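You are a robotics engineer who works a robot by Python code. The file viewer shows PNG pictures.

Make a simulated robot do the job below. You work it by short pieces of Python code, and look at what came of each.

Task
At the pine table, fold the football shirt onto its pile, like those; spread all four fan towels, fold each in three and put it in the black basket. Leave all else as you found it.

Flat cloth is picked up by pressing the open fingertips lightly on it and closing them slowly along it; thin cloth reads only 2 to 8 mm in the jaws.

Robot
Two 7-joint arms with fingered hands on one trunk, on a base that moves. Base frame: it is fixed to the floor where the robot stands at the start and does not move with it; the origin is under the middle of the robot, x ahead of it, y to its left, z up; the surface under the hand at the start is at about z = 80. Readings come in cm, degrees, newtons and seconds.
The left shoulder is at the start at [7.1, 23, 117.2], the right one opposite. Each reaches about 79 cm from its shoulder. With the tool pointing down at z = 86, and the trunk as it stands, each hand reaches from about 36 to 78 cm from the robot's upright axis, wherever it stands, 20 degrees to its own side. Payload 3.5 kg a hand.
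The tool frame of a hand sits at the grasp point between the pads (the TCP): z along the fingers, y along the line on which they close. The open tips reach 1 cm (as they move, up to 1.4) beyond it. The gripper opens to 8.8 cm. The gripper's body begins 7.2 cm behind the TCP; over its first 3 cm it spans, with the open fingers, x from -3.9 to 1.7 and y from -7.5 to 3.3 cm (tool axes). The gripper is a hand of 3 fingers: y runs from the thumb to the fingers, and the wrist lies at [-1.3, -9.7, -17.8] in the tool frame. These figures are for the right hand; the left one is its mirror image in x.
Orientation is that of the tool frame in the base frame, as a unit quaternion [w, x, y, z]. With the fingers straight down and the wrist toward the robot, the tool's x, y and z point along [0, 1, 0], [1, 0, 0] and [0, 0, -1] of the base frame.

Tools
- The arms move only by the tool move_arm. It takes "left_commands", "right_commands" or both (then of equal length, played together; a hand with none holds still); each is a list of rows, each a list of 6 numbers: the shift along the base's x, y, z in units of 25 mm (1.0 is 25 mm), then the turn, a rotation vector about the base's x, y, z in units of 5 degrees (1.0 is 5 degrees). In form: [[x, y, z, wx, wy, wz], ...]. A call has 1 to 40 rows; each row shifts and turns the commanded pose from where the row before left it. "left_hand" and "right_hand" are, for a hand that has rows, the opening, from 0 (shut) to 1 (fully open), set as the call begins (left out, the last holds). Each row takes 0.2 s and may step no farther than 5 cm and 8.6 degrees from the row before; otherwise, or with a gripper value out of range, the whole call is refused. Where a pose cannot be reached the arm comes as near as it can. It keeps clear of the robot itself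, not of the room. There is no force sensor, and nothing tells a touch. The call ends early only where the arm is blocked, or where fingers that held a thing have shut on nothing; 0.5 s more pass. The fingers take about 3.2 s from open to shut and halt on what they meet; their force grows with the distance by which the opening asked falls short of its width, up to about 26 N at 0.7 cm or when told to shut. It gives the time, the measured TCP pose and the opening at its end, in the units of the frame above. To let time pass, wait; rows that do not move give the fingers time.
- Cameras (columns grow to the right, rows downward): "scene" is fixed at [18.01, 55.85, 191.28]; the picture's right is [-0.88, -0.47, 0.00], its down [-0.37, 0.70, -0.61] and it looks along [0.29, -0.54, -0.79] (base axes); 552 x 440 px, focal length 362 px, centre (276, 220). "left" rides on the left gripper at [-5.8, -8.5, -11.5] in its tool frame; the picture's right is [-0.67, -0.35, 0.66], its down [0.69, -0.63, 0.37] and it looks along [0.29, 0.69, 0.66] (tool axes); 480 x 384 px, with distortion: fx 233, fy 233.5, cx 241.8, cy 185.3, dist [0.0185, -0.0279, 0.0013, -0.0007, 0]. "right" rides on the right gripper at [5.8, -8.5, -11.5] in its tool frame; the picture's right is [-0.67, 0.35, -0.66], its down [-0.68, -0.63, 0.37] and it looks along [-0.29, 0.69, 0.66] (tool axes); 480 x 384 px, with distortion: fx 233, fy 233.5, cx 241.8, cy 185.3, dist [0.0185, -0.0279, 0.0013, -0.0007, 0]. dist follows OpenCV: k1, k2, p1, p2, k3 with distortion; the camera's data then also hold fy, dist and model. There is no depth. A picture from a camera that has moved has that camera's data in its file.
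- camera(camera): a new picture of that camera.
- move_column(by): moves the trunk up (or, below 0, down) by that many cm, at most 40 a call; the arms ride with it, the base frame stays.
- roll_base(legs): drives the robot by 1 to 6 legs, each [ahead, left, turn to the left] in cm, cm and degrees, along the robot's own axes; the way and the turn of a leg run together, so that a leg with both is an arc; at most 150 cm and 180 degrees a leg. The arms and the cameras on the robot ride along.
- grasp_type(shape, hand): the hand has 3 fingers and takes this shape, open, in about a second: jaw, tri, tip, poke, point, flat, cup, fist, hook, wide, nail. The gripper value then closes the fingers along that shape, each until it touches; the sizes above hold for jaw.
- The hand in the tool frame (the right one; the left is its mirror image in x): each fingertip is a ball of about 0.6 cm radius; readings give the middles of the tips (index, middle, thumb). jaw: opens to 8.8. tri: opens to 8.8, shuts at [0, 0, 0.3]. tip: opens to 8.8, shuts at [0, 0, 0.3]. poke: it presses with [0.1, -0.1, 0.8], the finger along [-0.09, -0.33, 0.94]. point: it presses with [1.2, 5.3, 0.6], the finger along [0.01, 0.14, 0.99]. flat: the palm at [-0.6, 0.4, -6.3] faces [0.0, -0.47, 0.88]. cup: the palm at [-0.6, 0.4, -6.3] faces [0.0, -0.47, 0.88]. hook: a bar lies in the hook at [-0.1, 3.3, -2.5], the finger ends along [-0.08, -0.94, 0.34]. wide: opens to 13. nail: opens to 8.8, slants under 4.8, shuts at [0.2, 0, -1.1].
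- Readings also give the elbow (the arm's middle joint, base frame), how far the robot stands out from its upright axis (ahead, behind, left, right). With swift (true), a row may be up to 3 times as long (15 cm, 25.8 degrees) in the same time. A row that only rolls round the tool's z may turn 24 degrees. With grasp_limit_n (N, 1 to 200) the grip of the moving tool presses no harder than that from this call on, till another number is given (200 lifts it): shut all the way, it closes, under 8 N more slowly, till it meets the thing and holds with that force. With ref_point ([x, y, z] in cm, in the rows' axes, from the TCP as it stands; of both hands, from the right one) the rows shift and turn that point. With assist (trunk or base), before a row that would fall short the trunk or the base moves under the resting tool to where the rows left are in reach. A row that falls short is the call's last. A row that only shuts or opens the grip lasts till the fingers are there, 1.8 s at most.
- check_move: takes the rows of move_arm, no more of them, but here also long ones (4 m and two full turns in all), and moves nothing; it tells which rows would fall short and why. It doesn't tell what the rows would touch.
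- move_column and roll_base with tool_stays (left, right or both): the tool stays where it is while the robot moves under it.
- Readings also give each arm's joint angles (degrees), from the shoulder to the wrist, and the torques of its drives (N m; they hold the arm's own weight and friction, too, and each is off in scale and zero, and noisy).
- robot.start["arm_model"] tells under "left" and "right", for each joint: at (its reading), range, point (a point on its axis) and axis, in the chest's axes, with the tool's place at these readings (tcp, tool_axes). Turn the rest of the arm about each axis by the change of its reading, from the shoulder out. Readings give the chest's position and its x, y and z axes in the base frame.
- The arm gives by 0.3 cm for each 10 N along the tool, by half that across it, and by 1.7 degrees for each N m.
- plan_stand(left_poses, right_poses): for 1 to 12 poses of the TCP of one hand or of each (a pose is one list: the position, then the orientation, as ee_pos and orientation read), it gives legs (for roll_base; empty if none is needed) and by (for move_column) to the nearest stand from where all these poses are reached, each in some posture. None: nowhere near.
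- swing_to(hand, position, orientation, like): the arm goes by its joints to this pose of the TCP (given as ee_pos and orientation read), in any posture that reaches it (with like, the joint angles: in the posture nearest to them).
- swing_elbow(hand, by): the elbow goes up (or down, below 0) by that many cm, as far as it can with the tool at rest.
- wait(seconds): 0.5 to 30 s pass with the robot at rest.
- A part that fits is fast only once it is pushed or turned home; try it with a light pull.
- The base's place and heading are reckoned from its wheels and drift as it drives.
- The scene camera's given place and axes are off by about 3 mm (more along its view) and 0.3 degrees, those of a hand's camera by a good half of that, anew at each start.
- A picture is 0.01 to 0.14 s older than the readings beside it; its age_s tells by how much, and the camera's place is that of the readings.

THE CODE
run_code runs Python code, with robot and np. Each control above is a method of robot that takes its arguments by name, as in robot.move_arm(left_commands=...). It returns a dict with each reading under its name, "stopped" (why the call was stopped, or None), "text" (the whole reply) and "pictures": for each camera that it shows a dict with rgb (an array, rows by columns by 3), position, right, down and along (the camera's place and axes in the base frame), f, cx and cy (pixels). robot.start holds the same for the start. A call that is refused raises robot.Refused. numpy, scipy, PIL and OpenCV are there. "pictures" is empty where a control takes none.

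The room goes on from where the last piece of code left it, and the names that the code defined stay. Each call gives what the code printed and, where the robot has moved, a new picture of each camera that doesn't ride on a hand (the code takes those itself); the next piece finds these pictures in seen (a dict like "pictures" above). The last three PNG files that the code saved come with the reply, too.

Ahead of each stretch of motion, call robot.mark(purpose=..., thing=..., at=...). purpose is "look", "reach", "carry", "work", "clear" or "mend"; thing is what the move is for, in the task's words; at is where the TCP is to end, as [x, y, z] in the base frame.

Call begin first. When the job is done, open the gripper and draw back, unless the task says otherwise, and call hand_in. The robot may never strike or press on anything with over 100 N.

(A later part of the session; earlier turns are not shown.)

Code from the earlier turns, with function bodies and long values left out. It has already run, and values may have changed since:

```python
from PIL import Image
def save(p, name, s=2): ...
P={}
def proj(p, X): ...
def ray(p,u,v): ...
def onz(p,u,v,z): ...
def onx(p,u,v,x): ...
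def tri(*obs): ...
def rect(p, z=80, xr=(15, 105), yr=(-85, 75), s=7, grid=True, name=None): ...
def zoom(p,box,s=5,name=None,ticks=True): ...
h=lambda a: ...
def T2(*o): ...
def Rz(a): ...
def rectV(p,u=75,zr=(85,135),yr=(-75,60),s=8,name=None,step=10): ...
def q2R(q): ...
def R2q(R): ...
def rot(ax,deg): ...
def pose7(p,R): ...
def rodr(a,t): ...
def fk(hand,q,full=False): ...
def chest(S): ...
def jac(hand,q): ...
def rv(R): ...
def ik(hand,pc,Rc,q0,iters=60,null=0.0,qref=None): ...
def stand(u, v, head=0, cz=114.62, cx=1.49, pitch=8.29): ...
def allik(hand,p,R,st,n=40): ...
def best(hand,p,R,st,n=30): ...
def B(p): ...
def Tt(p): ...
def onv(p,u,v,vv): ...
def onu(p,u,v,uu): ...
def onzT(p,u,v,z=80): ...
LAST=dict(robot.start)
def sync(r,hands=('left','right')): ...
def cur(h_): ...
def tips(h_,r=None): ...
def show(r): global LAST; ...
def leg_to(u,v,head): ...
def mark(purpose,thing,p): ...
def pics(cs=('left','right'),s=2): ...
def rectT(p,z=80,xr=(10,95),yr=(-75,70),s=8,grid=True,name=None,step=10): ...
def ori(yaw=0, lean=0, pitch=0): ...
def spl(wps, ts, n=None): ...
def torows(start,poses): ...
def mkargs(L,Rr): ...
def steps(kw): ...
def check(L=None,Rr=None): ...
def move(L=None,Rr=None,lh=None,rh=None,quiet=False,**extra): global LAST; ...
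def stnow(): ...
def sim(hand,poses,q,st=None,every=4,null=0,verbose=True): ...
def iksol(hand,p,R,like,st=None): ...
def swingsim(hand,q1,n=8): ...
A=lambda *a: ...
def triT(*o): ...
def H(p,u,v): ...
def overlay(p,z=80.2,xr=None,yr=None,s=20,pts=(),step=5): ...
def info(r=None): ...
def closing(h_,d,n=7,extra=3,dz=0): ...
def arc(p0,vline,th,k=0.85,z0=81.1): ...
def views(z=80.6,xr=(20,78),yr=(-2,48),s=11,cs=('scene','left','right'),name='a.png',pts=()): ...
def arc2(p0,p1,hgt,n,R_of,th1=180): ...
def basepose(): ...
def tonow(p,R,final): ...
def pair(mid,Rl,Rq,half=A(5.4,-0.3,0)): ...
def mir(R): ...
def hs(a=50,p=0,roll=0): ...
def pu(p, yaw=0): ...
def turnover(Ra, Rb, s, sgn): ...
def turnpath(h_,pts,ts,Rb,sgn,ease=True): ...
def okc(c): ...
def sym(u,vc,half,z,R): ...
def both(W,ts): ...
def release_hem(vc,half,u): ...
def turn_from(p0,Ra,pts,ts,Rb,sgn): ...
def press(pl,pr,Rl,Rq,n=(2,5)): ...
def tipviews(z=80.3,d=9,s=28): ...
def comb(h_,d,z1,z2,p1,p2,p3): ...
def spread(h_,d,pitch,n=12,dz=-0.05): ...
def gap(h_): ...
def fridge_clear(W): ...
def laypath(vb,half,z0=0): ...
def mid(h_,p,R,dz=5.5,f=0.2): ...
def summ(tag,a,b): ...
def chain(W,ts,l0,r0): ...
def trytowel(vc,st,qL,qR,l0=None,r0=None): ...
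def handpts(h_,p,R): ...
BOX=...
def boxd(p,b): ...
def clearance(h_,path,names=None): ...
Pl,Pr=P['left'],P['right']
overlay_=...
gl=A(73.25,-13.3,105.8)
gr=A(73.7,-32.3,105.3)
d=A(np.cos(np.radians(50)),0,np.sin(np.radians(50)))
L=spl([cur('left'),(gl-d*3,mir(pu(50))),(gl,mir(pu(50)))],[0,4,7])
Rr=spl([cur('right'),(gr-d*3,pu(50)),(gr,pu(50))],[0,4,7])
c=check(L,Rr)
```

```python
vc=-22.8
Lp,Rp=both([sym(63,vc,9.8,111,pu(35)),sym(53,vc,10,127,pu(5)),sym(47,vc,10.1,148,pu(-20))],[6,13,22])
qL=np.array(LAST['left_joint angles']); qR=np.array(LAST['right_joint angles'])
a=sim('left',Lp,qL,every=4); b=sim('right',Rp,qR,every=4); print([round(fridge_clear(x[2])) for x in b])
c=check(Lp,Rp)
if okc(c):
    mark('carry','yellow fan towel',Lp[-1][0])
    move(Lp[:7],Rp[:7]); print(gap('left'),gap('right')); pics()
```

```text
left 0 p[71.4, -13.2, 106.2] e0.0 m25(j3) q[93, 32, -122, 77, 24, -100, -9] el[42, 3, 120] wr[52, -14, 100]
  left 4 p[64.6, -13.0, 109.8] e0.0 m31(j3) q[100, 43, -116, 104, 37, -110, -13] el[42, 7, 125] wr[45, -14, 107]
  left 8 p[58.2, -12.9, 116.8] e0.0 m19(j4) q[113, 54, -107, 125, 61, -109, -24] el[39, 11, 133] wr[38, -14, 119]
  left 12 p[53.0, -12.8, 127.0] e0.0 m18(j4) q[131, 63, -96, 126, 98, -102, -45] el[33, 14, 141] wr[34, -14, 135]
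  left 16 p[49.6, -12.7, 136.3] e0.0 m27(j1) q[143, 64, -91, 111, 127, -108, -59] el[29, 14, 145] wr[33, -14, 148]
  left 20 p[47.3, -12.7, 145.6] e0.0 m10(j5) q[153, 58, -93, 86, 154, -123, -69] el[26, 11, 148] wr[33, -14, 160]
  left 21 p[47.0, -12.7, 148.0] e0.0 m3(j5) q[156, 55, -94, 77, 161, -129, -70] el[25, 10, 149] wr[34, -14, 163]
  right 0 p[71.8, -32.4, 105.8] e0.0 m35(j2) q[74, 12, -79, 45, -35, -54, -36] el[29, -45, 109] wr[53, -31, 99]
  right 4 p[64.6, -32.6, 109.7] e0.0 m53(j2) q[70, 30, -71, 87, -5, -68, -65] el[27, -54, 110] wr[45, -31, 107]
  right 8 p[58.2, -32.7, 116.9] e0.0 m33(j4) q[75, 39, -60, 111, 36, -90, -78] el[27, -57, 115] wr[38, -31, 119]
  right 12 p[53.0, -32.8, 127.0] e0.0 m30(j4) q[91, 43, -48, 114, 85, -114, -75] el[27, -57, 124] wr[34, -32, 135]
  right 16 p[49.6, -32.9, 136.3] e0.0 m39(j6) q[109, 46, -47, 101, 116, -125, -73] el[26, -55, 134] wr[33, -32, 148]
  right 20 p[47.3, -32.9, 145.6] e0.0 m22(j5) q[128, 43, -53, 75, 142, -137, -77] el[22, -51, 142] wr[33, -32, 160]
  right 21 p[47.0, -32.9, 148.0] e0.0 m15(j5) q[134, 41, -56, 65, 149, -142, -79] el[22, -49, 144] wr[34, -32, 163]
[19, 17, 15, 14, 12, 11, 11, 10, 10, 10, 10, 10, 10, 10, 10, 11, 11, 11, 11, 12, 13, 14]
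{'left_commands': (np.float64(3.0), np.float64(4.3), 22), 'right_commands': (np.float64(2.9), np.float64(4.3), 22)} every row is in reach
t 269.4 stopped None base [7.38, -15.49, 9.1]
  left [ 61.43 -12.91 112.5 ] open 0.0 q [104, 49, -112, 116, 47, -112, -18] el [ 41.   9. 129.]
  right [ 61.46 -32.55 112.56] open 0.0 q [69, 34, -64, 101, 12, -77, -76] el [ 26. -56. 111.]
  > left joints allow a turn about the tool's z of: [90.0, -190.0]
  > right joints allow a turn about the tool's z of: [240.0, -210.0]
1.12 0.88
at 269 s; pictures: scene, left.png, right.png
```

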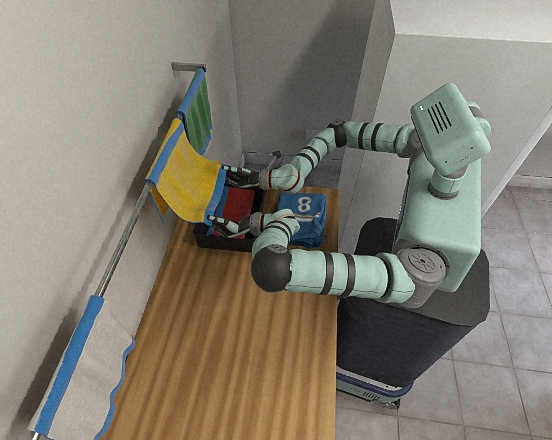

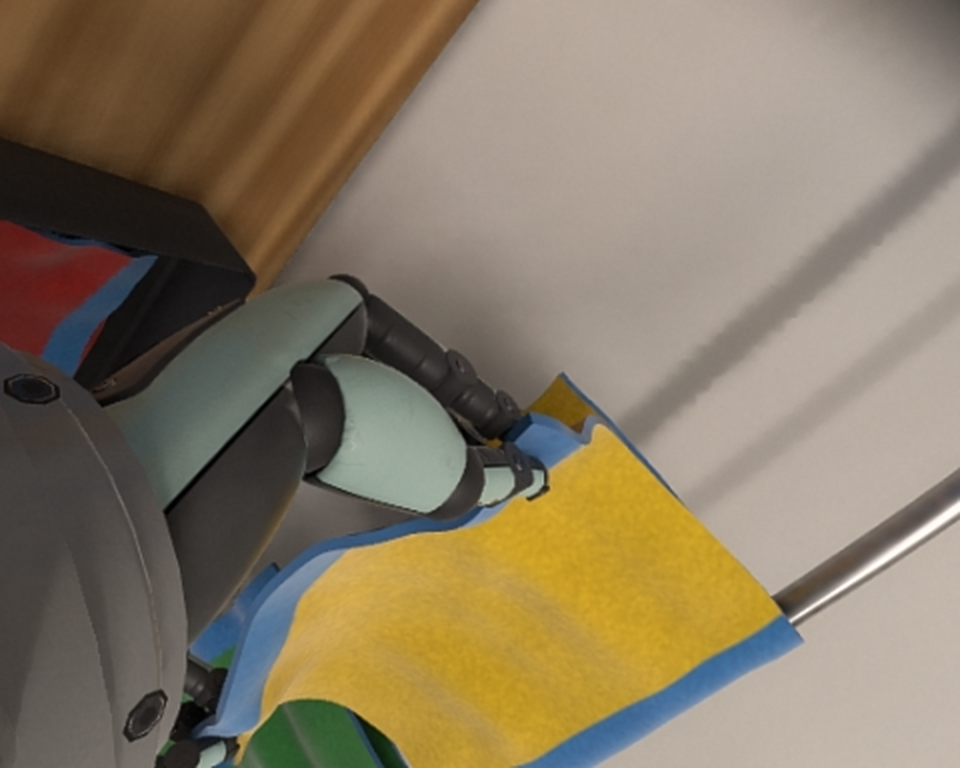

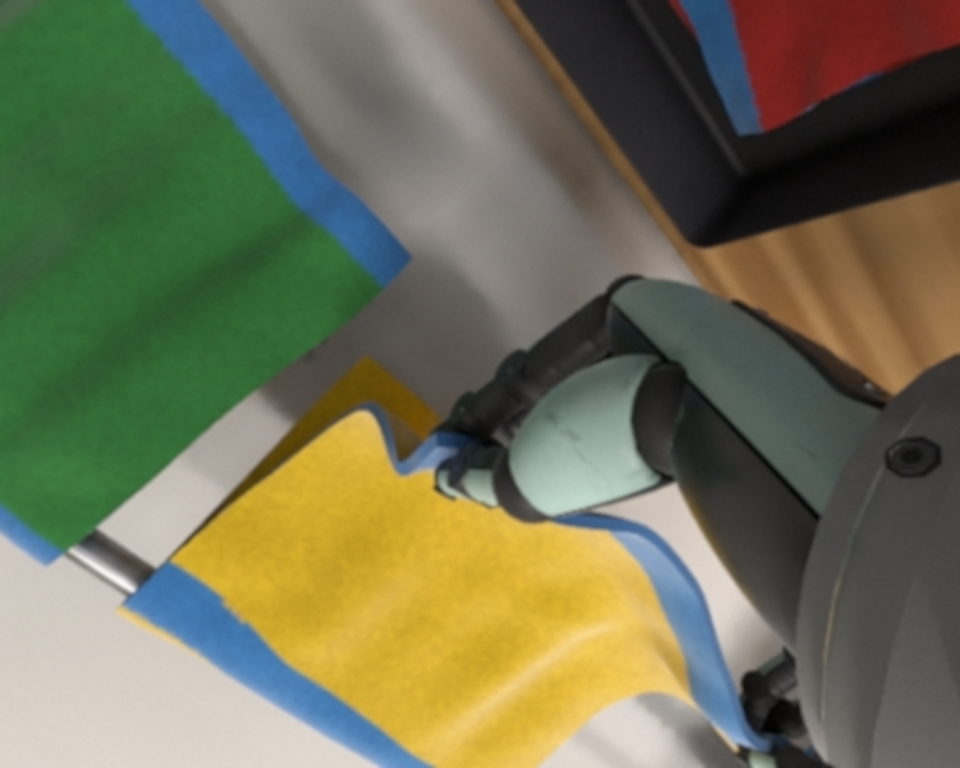

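```python
Lp2,Rp2=both([sym(53,vc,10.2,127,pu(5)),sym(47,vc,10.45,148,pu(-20))],[6,15])
c=check(Lp2,Rp2)
if okc(c):
    move(Lp2,Rp2); print(gap('left'),gap('right')); pics()
```

```text
{'left_commands': (np.float64(3.0), np.float64(4.3), 15), 'right_commands': (np.float64(2.9), np.float64(4.3), 15)} every row is in reach
t 273.5 stopped None base [7.38, -15.49, 9.1]
  left [ 46.96 -12.32 147.99] open 0.0 q [155, 56, -93, 77, 161, -130, -69] el [ 25.  10. 149.]
  right [ 47.05 -33.12 148.02] open 0.0 q [134, 41, -56, 64, 149, -143, -79] el [ 21. -49. 144.]
  > left joints allow a turn about the tool's z of: [10.0, -200.0]
  > right joints allow a turn about the tool's z of: [260.0, -120.0]
1.09 0.92
at 275 s; pictures: scene, left.png, right.png
```

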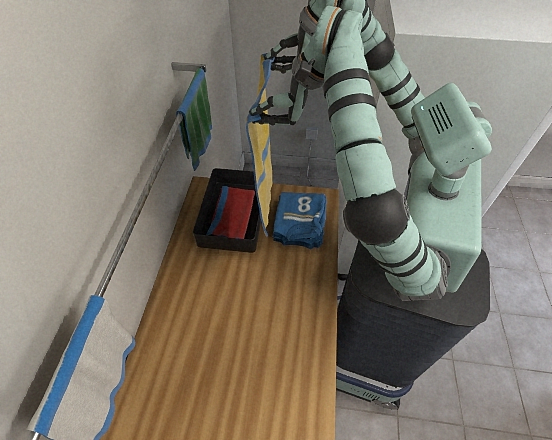

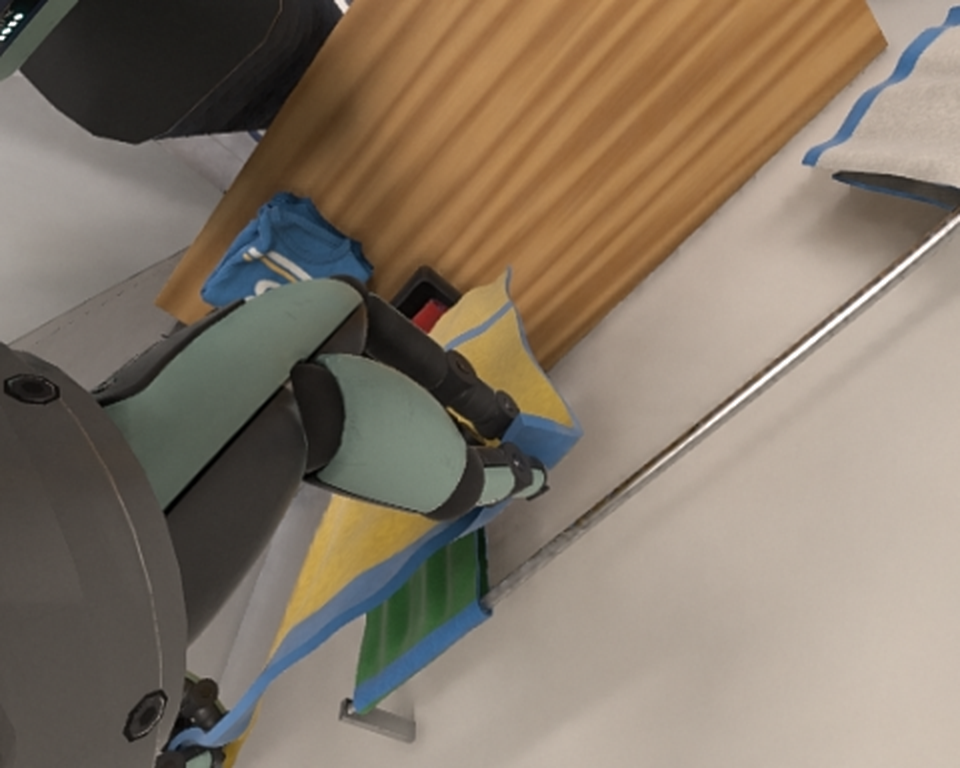

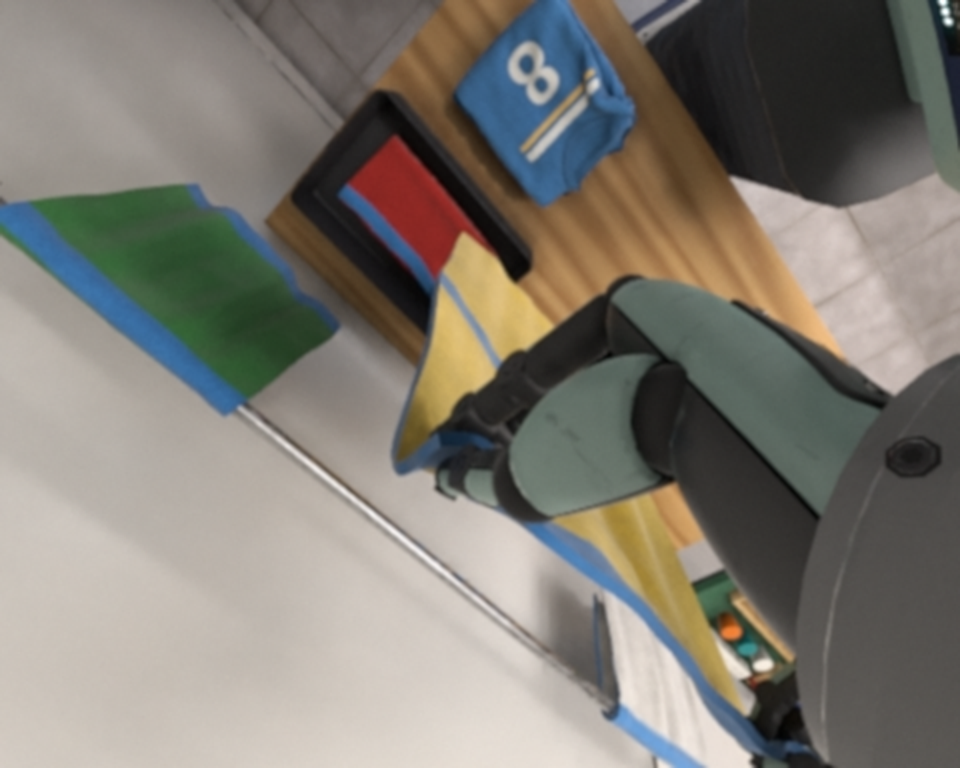

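```python
lg=leg_to(0,-2.5,0); print(lg)
mark('carry','yellow fan towel',A(44,12,148))
r=robot.roll_base(legs=[lg]); show(r); sync(r); print(basepose(),gap('left'),gap('right'))
vc=-1.5; hf=10.45
def spreadpath(vc,hf): return both([sym(60,vc,hf,135,pu(-15)),sym(68,vc,hf,123.5,pu(-15)),sym(65.5,vc,hf,118,pu(-18)),sym(47,vc,hf,100,pu(-38)),sym(33,vc,hf,86.5,pu(-54)),sym(28.6,vc,hf,82.4,pu(-58))],[8,15,19,28,35,39])
L,Rr=spreadpath(vc,hf)
qL=np.array(LAST['left_joint angles']); qR=np.array(LAST['right_joint angles'])
a=sim('left',L,qL,every=6); b=sim('right',Rr,qR,every=6); print(min(fridge_clear(x[2]) for x in b))
print(clearance('left',L),clearance('right',Rr))
c=check(L,Rr)
```

```text
[-2.774863618629077, 14.42947583935622, 12.35]
t 278.0 stopped None base [0.39, -2.36, 21.0]
  left [ 43.69  12.47 147.98] open 0.0 q [155, 56, -93, 77, 161, -130, -69] el [ 18.  29. 149.]
  right [ 48.11  -7.87 148.09] open 0.0 q [134, 41, -56, 64, 149, -143, -79] el [ 26. -29. 144.]
(np.float64(-0.5000389336040741), np.float64(-2.339158195779007), np.float64(-0.4499999999999993)) 1.09 0.92
  left 0 p[46.2, 11.8, 146.4] e0.0 m10(j5) q[150, 55, -90, 77, 154, -126, -72] el[20, 30, 148] wr[33, 8, 161]
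  left 6 p[58.5, 9.0, 136.6] e0.0 m38(j5) q[128, 50, -81, 76, 126, -105, -91] el[28, 29, 141] wr[44, 7, 151]
  left 12 p[67.0, 9.0, 126.6] e0.0 m54(j5) q[115, 43, -81, 67, 110, -90, -102] el[32, 27, 134] wr[52, 8, 141]
  left 18 p[65.5, 9.0, 118.0] e0.0 m60(j5) q[108, 45, -84, 78, 104, -85, -96] el[33, 30, 131] wr[52, 8, 133]
  left 24 p[53.9, 9.0, 106.2] e0.0 m40(j4) q[103, 52, -89, 104, 106, -85, -78] el[32, 33, 129] wr[44, 8, 124]
  left 30 p[40.5, 9.0, 93.7] e0.0 m21(j4) q[94, 50, -97, 123, 99, -80, -62] el[33, 34, 124] wr[35, 8, 113]
  left 36 p[30.5, 9.0, 84.1] e0.0 m17(j4) q[81, 44, -103, 127, 89, -77, -53] el[33, 33, 117] wr[29, 8, 104]
  left 38 p[28.6, 9.0, 82.4] e0.0 m17(j4) q[79, 42, -104, 127, 87, -76, -52] el[33, 33, 115] wr[27, 8, 103]
  right 0 p[49.8, -8.6, 146.5] e0.0 m20(j5) q[130, 41, -54, 66, 144, -141, -79] el[28, -29, 142] wr[36, -10, 162]
  right 6 p[58.7, -11.9, 136.6] e0.0 m35(j6) q[112, 41, -50, 74, 117, -129, -83] el[32, -31, 134] wr[44, -11, 151]
  right 12 p[66.9, -12.0, 126.6] e0.0 m51(j6) q[100, 33, -48, 64, 94, -113, -98] el[35, -29, 128] wr[52, -11, 141]
  right 18 p[65.5, -12.0, 118.0] e0.0 m54(j6) q[90, 35, -51, 76, 92, -110, -92] el[35, -32, 123] wr[52, -11, 133]
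  right 24 p[53.9, -12.0, 106.2] e0.0 m42(j4) q[80, 42, -58, 102, 104, -116, -70] el[33, -37, 118] wr[44, -11, 124]
  right 30 p[40.5, -12.0, 93.7] e0.0 m23(j4) q[68, 43, -67, 121, 103, -114, -55] el[31, -39, 112] wr[35, -11, 113]
  right 36 p[30.5, -12.0, 84.1] e0.0 m19(j4) q[55, 40, -75, 125, 95, -110, -51] el[28, -39, 106] wr[29, -11, 104]
  right 38 p[28.6, -12.0, 82.4] e0.0 m19(j4) q[52, 39, -76, 125, 93, -110, -51] el[27, -39, 104] wr[27, -11, 103]
25.17856835346629
{'table': (np.float64(-0.2), 38, 0)} {'yellow': (np.float64(2.1), 14, 1), 'table': (np.float64(-0.2), 38, 0)}
{'left_commands': (np.float64(3.2), np.float64(2.3), 39), 'right_commands': (np.float64(3.2), np.float64(2.3), 39)} every row is in reach
at 279 s; pictures: scene
```

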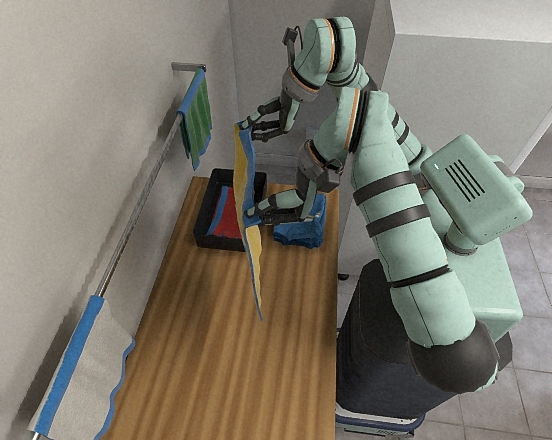

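```python
BOX.pop('yellow')
mark('work','yellow fan towel',L[-1][0])
move(L,Rr); print(gap('left'),gap('right')); pics()
P['scene']=robot.camera(camera='scene')['pictures']['scene']
views(z=80.4,xr=(20,78),yr=(-22,20),s=12)
```

```text
t 288.5 stopped None base [0.4, -2.39, 21.0]
  left [28.7   8.72 82.4 ] open 0.0 q [80, 42, -105, 127, 87, -76, -52] el [ 33.  32. 116.]
  right [ 28.73 -12.23  82.37] open 0.0 q [53, 39, -77, 125, 93, -108, -51] el [ 27. -40. 105.]
  > left joints allow a turn about the tool's z of: [120.0, -170.0]
  > right joints allow a turn about the tool's z of: [150.0, -170.0]
1.07 0.92
at 289 s; pictures: scene, left.png, right.png, a.png
```

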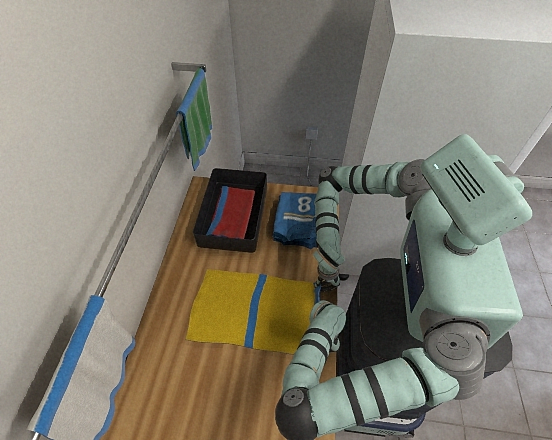

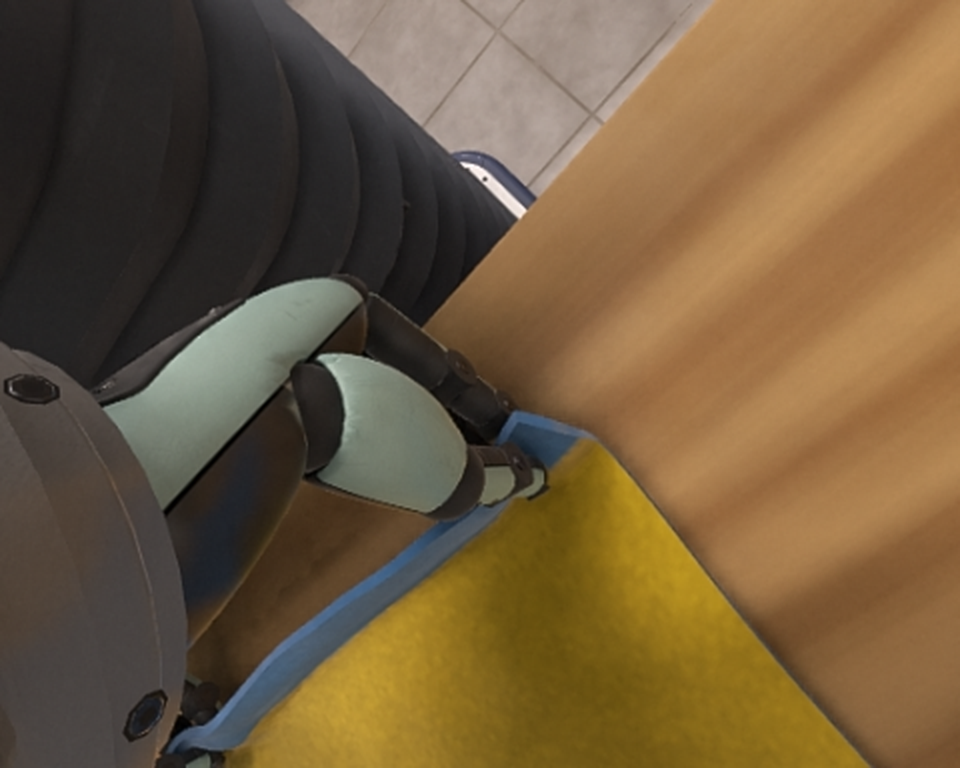

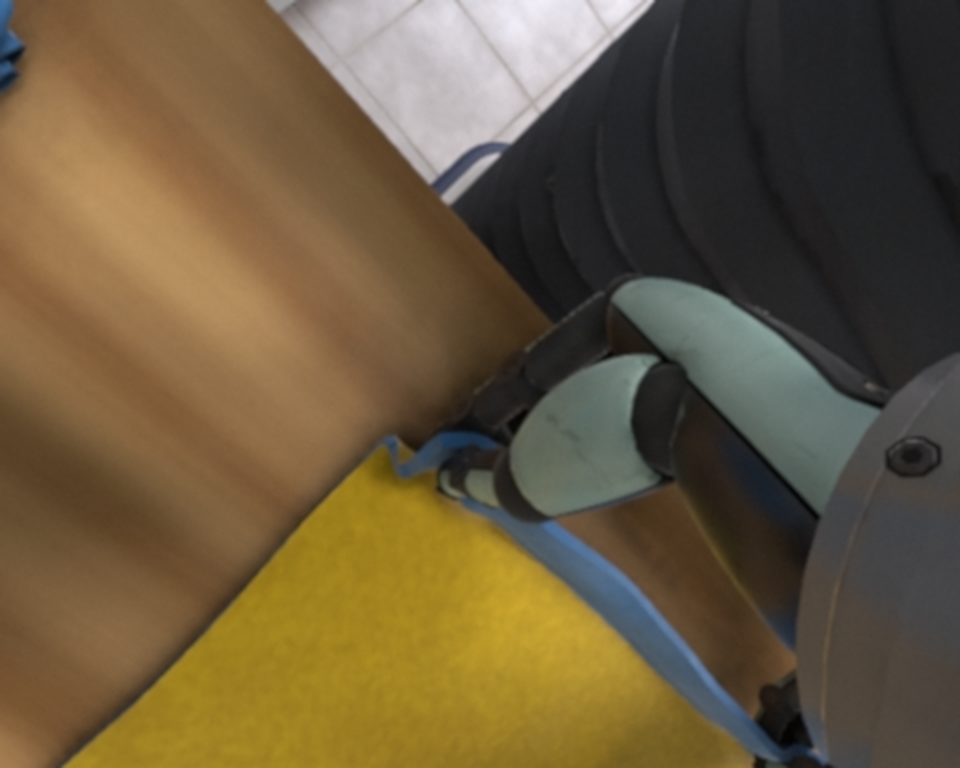

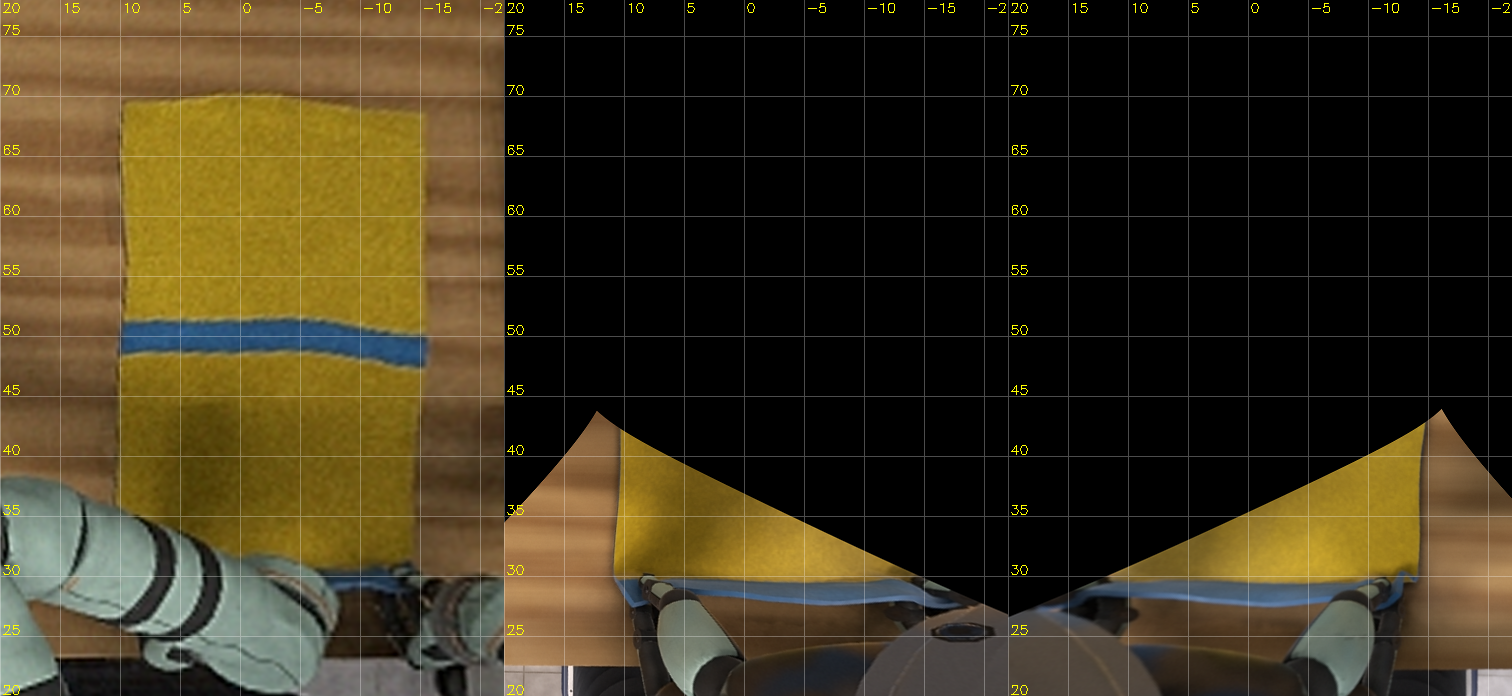

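```python
L0,R0_=release_hem(vc,hf,28.6)
L1=turn_from(*L0[-1],[A(44,9.5,93),A(65.5,8.0,85)],[12,27],ori(0),-1)
R1=turn_from(*R0_[-1],[A(44,-13,93),A(64.8,-13.0,85)],[12,27],ori(0),1)
qL=np.array(LAST['left_joint angles']); qR=np.array(LAST['right_joint angles'])
a=sim('left',L0+L1,qL,every=9); b=sim('right',R0_+R1,qR,every=9)
print(clearance('left',L1),clearance('right',R1))
c=check(L0+L1,R0_+R1)
if okc(c):
    mark('clear','yellow fan towel',L0[-1][0])
    move(L0,R0_,lh=0.25,rh=0.25,quiet=True)
    mark('reach','yellow fan towel',L1[-1][0])
    move(L1,R1,lh=0.43,rh=0.43); pics(); info()
    P['scene']=robot.camera(camera='scene')['pictures']['scene']
    views(z=80.4,xr=(20,78),yr=(-22,20),s=12,pts=list(tips('left'))+list(tips('right')))
```

```text
left 0 p[28.5, 9.0, 82.4] e0.0 m17(j4) q[79, 42, -105, 127, 87, -76, -52] el[33, 33, 116] wr[27, 8, 103]
  left 9 p[29.9, 9.5, 89.2] e0.0 m13(j4) q[90, 47, -101, 131, 100, -76, -42] el[33, 33, 122] wr[29, 8, 109]
  left 18 p[42.6, 9.5, 93.0] e0.0 m33(j4) q[98, 46, -101, 111, 100, -74, 3] el[34, 31, 126] wr[40, 6, 113]
  left 27 p[55.4, 9.0, 90.8] e0.0 m47(j3) q[93, 40, -100, 85, 88, -64, 47] el[35, 29, 122] wr[50, 8, 110]
  left 34 p[65.5, 8.0, 85.0] e0.0 m51(j3) q[82, 28, -96, 56, 72, -49, 80] el[35, 25, 115] wr[56, 9, 103]
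  right 0 p[28.5, -12.0, 82.4] e0.0 m19(j4) q[53, 39, -78, 125, 93, -109, -51] el[27, -39, 104] wr[27, -11, 103]
  right 9 p[29.9, -12.6, 89.2] e0.0 m15(j4) q[65, 42, -75, 129, 107, -109, -34] el[30, -39, 110] wr[29, -11, 109]
  right 18 p[42.6, -13.0, 93.0] e0.0 m35(j4) q[74, 41, -72, 109, 100, -104, 8] el[33, -38, 115] wr[40, -10, 113]
  right 27 p[55.1, -13.0, 90.8] e0.0 m59(j2) q[72, 36, -67, 84, 79, -89, 44] el[33, -35, 112] wr[49, -12, 110]
  right 34 p[64.8, -13.0, 85.0] e0.0 m48(j2) q[67, 25, -62, 58, 55, -65, 71] el[32, -31, 108] wr[55, -14, 103]
{'table': (np.float64(3.9), 26, 0)} {'table': (np.float64(3.9), 26, 0)}
{'left_commands': (np.float64(2.6), np.float64(6.9), 35), 'right_commands': (np.float64(2.6), np.float64(6.9), 35)} every row is in reach
t 297.5 stopped None base [0.4, -2.39, 21.0]
  left [65.6   7.77 84.98] open 3.78 q [82, 29, -95, 57, 71, -50, 82] el [ 35.  25. 115.]
  right [ 64.96 -13.33  84.89] open 3.71 q [66, 26, -61, 59, 55, -66, 71] el [ 32. -32. 108.]
  > left joints allow a turn about the tool's z of: [20.0, -50.0]
  > right joints allow a turn about the tool's z of: [50.0, -60.0]
   left cmd [65.5  8.  85. ] tips [[68.06, 7.3, 84.72], [68.04, 8.63, 84.71], [63.0, 7.81, 84.8]] tq [16.73, 3.76, 4.14, -0.57, -0.21, 0.17, -0.07]
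   right cmd [ 64.8 -13.   85. ] tips [[67.42, -12.82, 84.57], [67.47, -14.21, 84.63], [62.34, -13.31, 84.57]] tq [15.69, 3.19, 4.33, 2.07, -0.25, 0.2, -0.02]
at 297 s; pictures: scene, left.png, right.png, a.png
```

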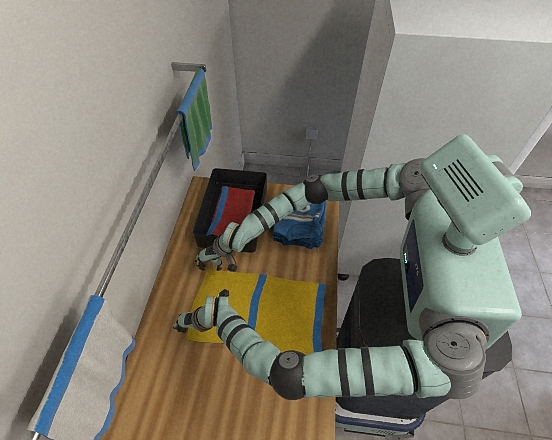

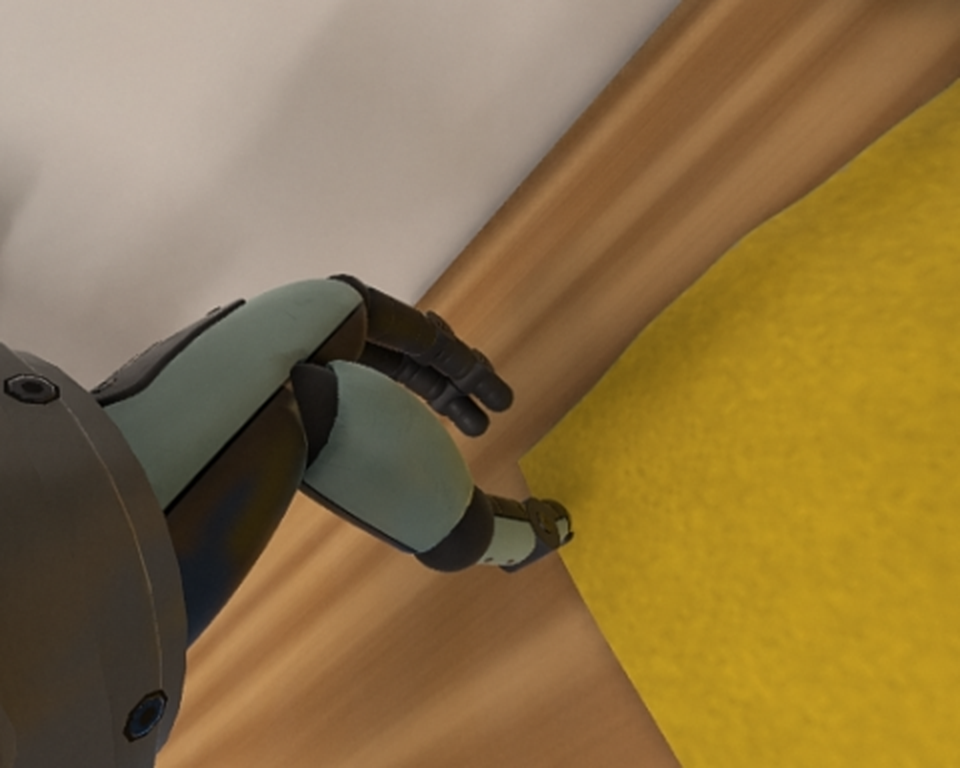

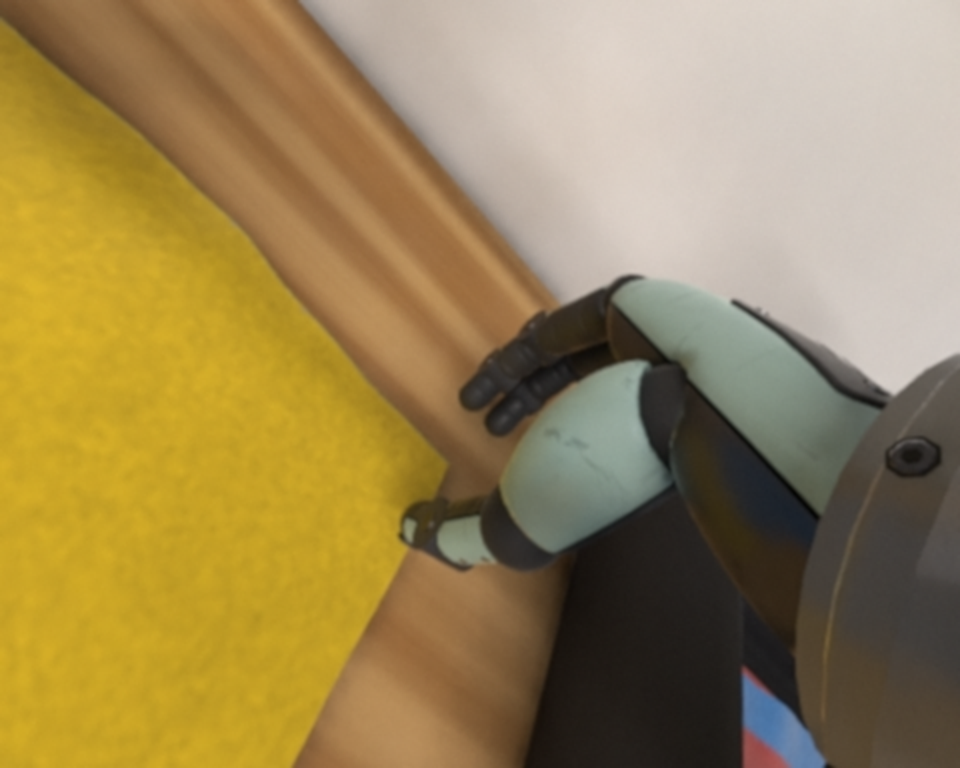

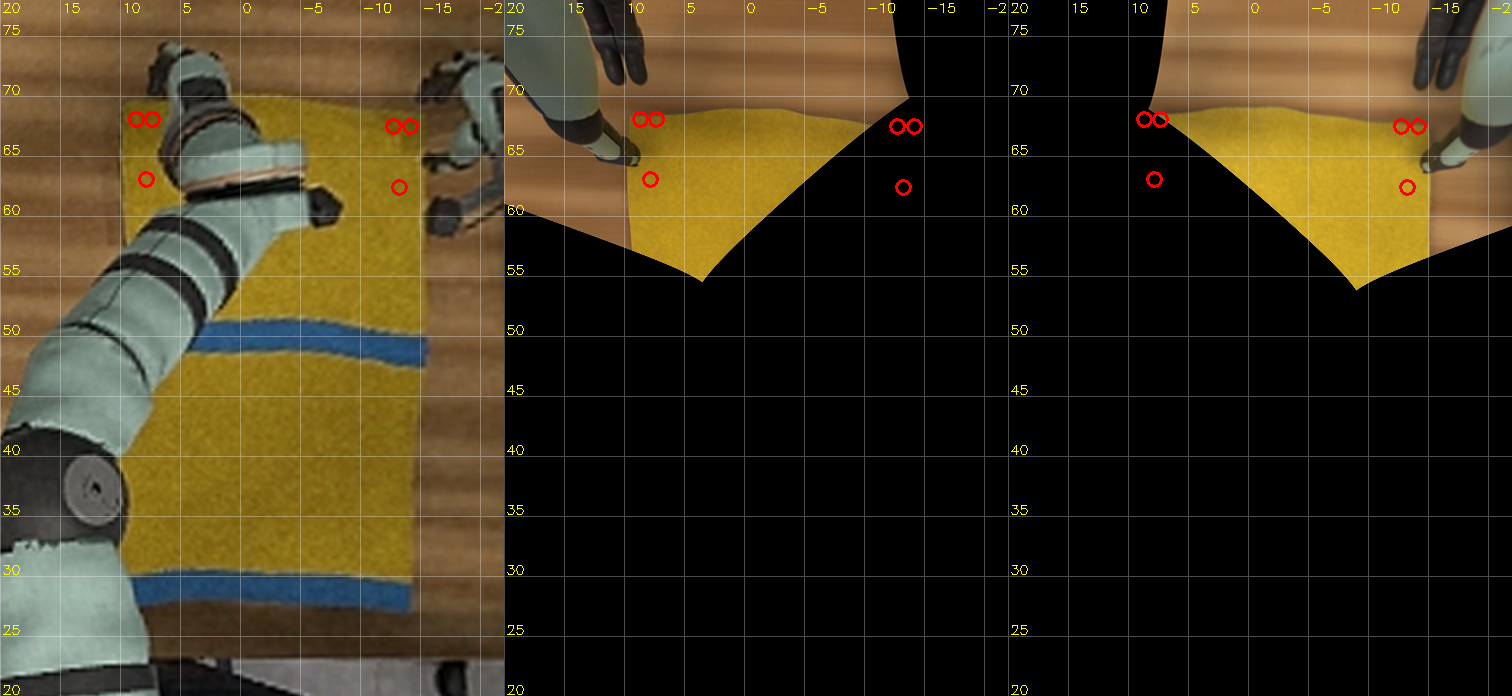

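```python
print(onzT(P['left'],h(519),h(459),80.3).round(2),onzT(P['right'],h(448),h(462),80.3).round(2))
print(onzT(P['left'],h(560),h(422),80.3).round(2),onzT(P['right'],h(410),h(420),80.3).round(2))
tipviews(z=80.3,d=7,s=36)
```

```text
[68.44  9.48 80.3 ] [ 67.67 -15.    80.3 ]
[68.42  6.95 80.3 ] [ 67.95 -12.48  80.3 ]
at 297 s; pictures: a.png
```

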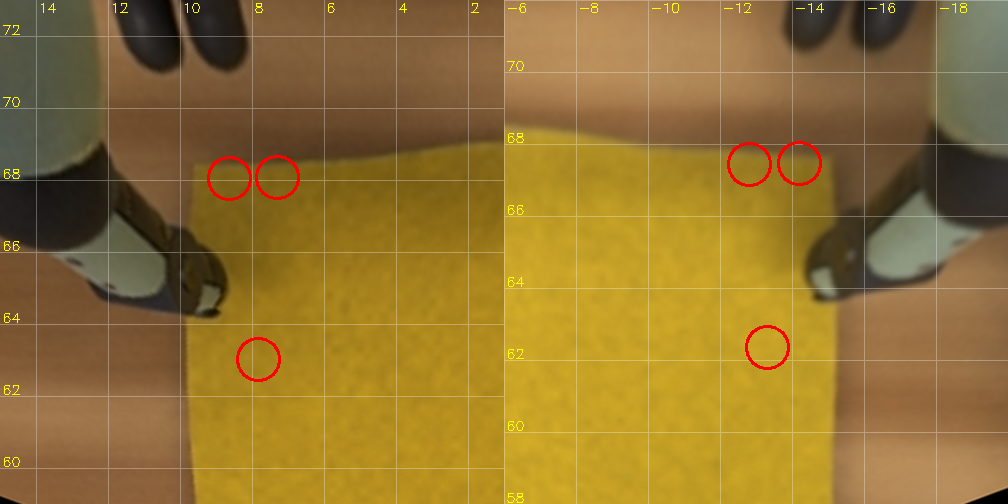

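```python
sync(LAST)
pl=A(65.4,7.4,80.95); pr=A(64.75,-12.9,80.95)
L,Rr=press(pl,pr,ori(0),ori(0),n=(3,6))
mark('reach','yellow fan towel',pl)
move(L,Rr,quiet=True); info()
mark('work','yellow fan towel',pl)
move(closing('left',-1.65,7,3),closing('right',-1.65,7,3),lh=0,rh=0,quiet=True); info(); print(gap('left'),gap('right'))
pics()
```

```text
left cmd [65.4   7.4  80.95] tips [[67.89, 6.93, 80.97], [67.87, 8.26, 80.96], [62.91, 7.46, 81.0]] tq [12.23, 2.51, 2.36, -0.16, 0.31, 0.0, -0.09]
   right cmd [ 64.75 -12.9   80.95] tips [[67.19, -12.34, 80.91], [67.23, -13.73, 80.98], [62.23, -12.87, 80.98]] tq [12.35, 2.33, 2.61, 1.44, 0.16, -0.06, -0.03]
   left cmd [63.75  7.4  80.95] tips [[64.08, 6.81, 80.82], [64.05, 8.48, 80.89], [62.69, 7.32, 80.99]] tq [12.05, 2.61, 2.69, -0.23, 0.18, 0.04, -0.07]
   right cmd [ 63.1  -12.9   80.95] tips [[63.41, -12.12, 80.93], [63.65, -13.83, 80.86], [62.22, -12.76, 80.86]] tq [10.65, 2.8, 2.33, 0.86, 0.16, -0.36, -0.11]
1.38 1.32
at 302 s; pictures: scene, left.png, right.png
```

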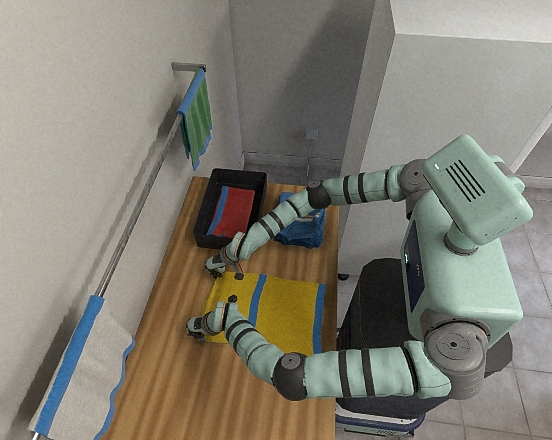

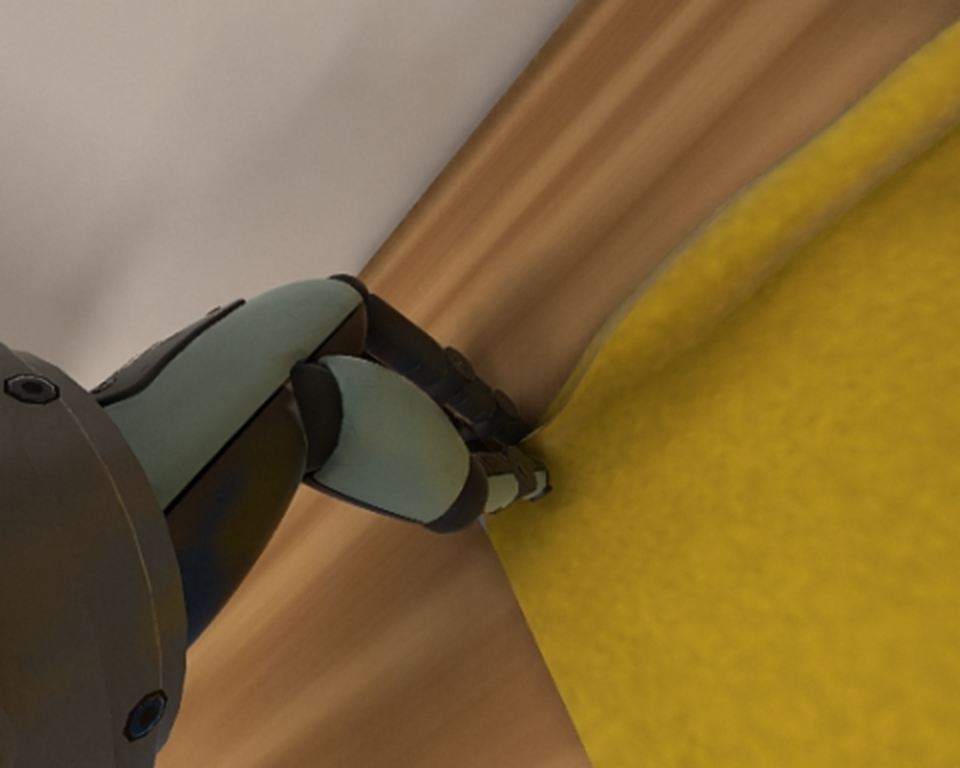

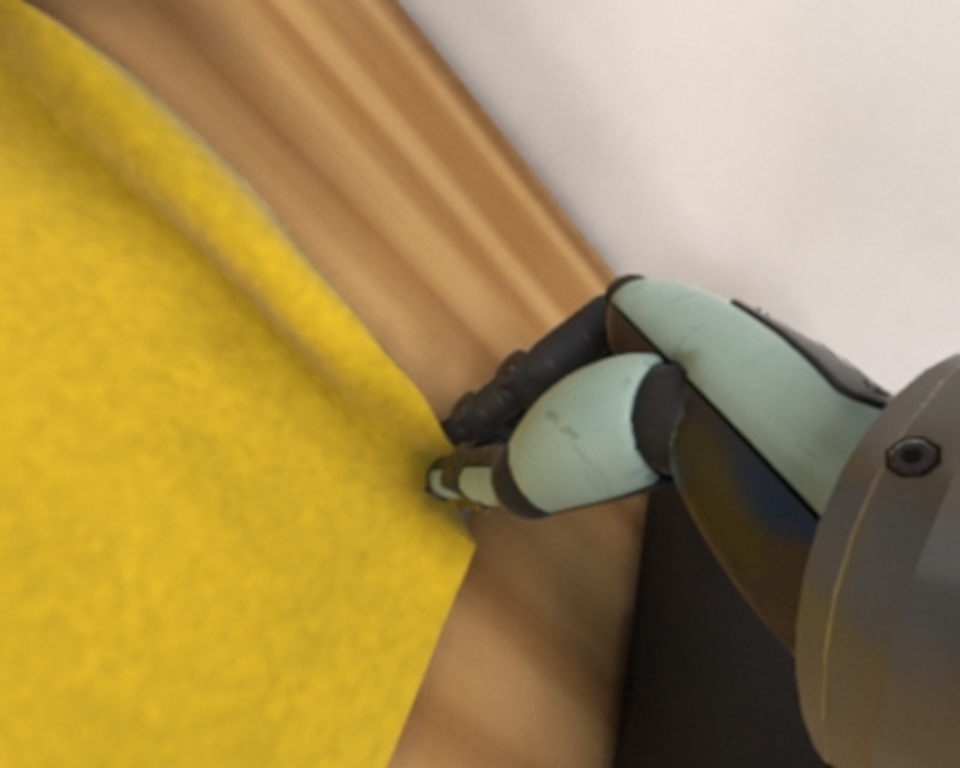

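```python
Rf=lambda s: ori(0,0,-52*s)
L=arc2(cur('left')[0],A(46.4,7.5,85.5),5,20,Rf); Rr=arc2(cur('right')[0],A(45.8,-12.8,85.5),5,20,Rf)
qL=np.array(LAST['left_joint angles']); qR=np.array(LAST['right_joint angles'])
a=sim('left',L,qL,every=5); b=sim('right',Rr,qR,every=5)
print(clearance('left',L[10:]),clearance('right',Rr[10:]))
c=check(L,Rr)
if okc(c) and b[-1][2][3][2]>93:
    mark('work','yellow fan towel',L[-1][0])
    move(L,Rr); print(gap('left'),gap('right')); pics()
    P['scene']=robot.camera(camera='scene')['pictures']['scene']; zoom(P['scene'],(200,250,340,370),7,'a.png')
```

```text
left 0 p[63.6, 7.4, 81.8] e0.0 m49(j3) q[79, 28, -98, 60, 60, -48, 92] el[35, 25, 113] wr[53, 9, 99]
  left 5 p[60.2, 7.4, 85.9] e0.0 m51(j3) q[78, 38, -96, 86, 37, -65, 120] el[34, 30, 115] wr[46, 9, 100]
  left 10 p[53.7, 7.5, 88.5] e0.0 m35(j7) q[71, 43, -94, 107, 24, -90, 137] el[32, 34, 112] wr[37, 9, 99]
  left 15 p[48.1, 7.5, 88.0] e0.0 m24(j7) q[60, 41, -96, 114, 10, -110, 148] el[29, 35, 107] wr[29, 9, 95]
  left 19 p[46.4, 7.5, 85.5] e0.0 m16(j7) q[54, 37, -100, 106, -3, -117, 156] el[27, 34, 103] wr[26, 9, 89]
  right 0 p[63.0, -12.9, 81.8] e0.0 m49(j2) q[62, 26, -63, 62, 46, -63, 76] el[31, -32, 106] wr[53, -14, 99]
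  right 5 p[59.5, -12.9, 85.9] e0.0 m57(j2) q[54, 34, -61, 87, 29, -73, 94] el[28, -37, 104] wr[45, -14, 100]
  right 10 p[53.1, -12.8, 88.5] e0.0 m36(j4) q[44, 38, -61, 108, 12, -85, 106] el[24, -40, 101] wr[36, -14, 99]
  right 15 p[47.5, -12.8, 88.0] e0.0 m30(j4) q[34, 38, -68, 114, -12, -90, 116] el[20, -41, 98] wr[28, -14, 95]
  right 19 p[45.8, -12.8, 85.5] e0.0 m37(j4) q[30, 36, -73, 107, -31, -91, 128] el[18, -41, 97] wr[26, -14, 89]
{'table': (np.float64(2.2), 9, 1)} {'table': (np.float64(2.2), 9, 1)}
{'left_commands': (np.float64(1.4), np.float64(2.6), 20), 'right_commands': (np.float64(1.4), np.float64(2.6), 20)} every row is in reach
t 306.2 stopped None base [0.4, -2.39, 21.0]
  left [46.31  7.49 85.48] open 0.0 q [51, 37, -97, 107, -7, -115, 152] el [ 26.  34. 102.]
  right [ 45.78 -12.83  85.53] open 0.0 q [30, 36, -74, 108, -30, -92, 128] el [ 18. -41.  97.]
  > left joints allow a turn about the tool's z of: [150.0, -80.0]
  > right joints allow a turn about the tool's z of: [80.0, -150.0]
1.2 1.02
at 306 s; pictures: scene, left.png, right.png, a.png
```

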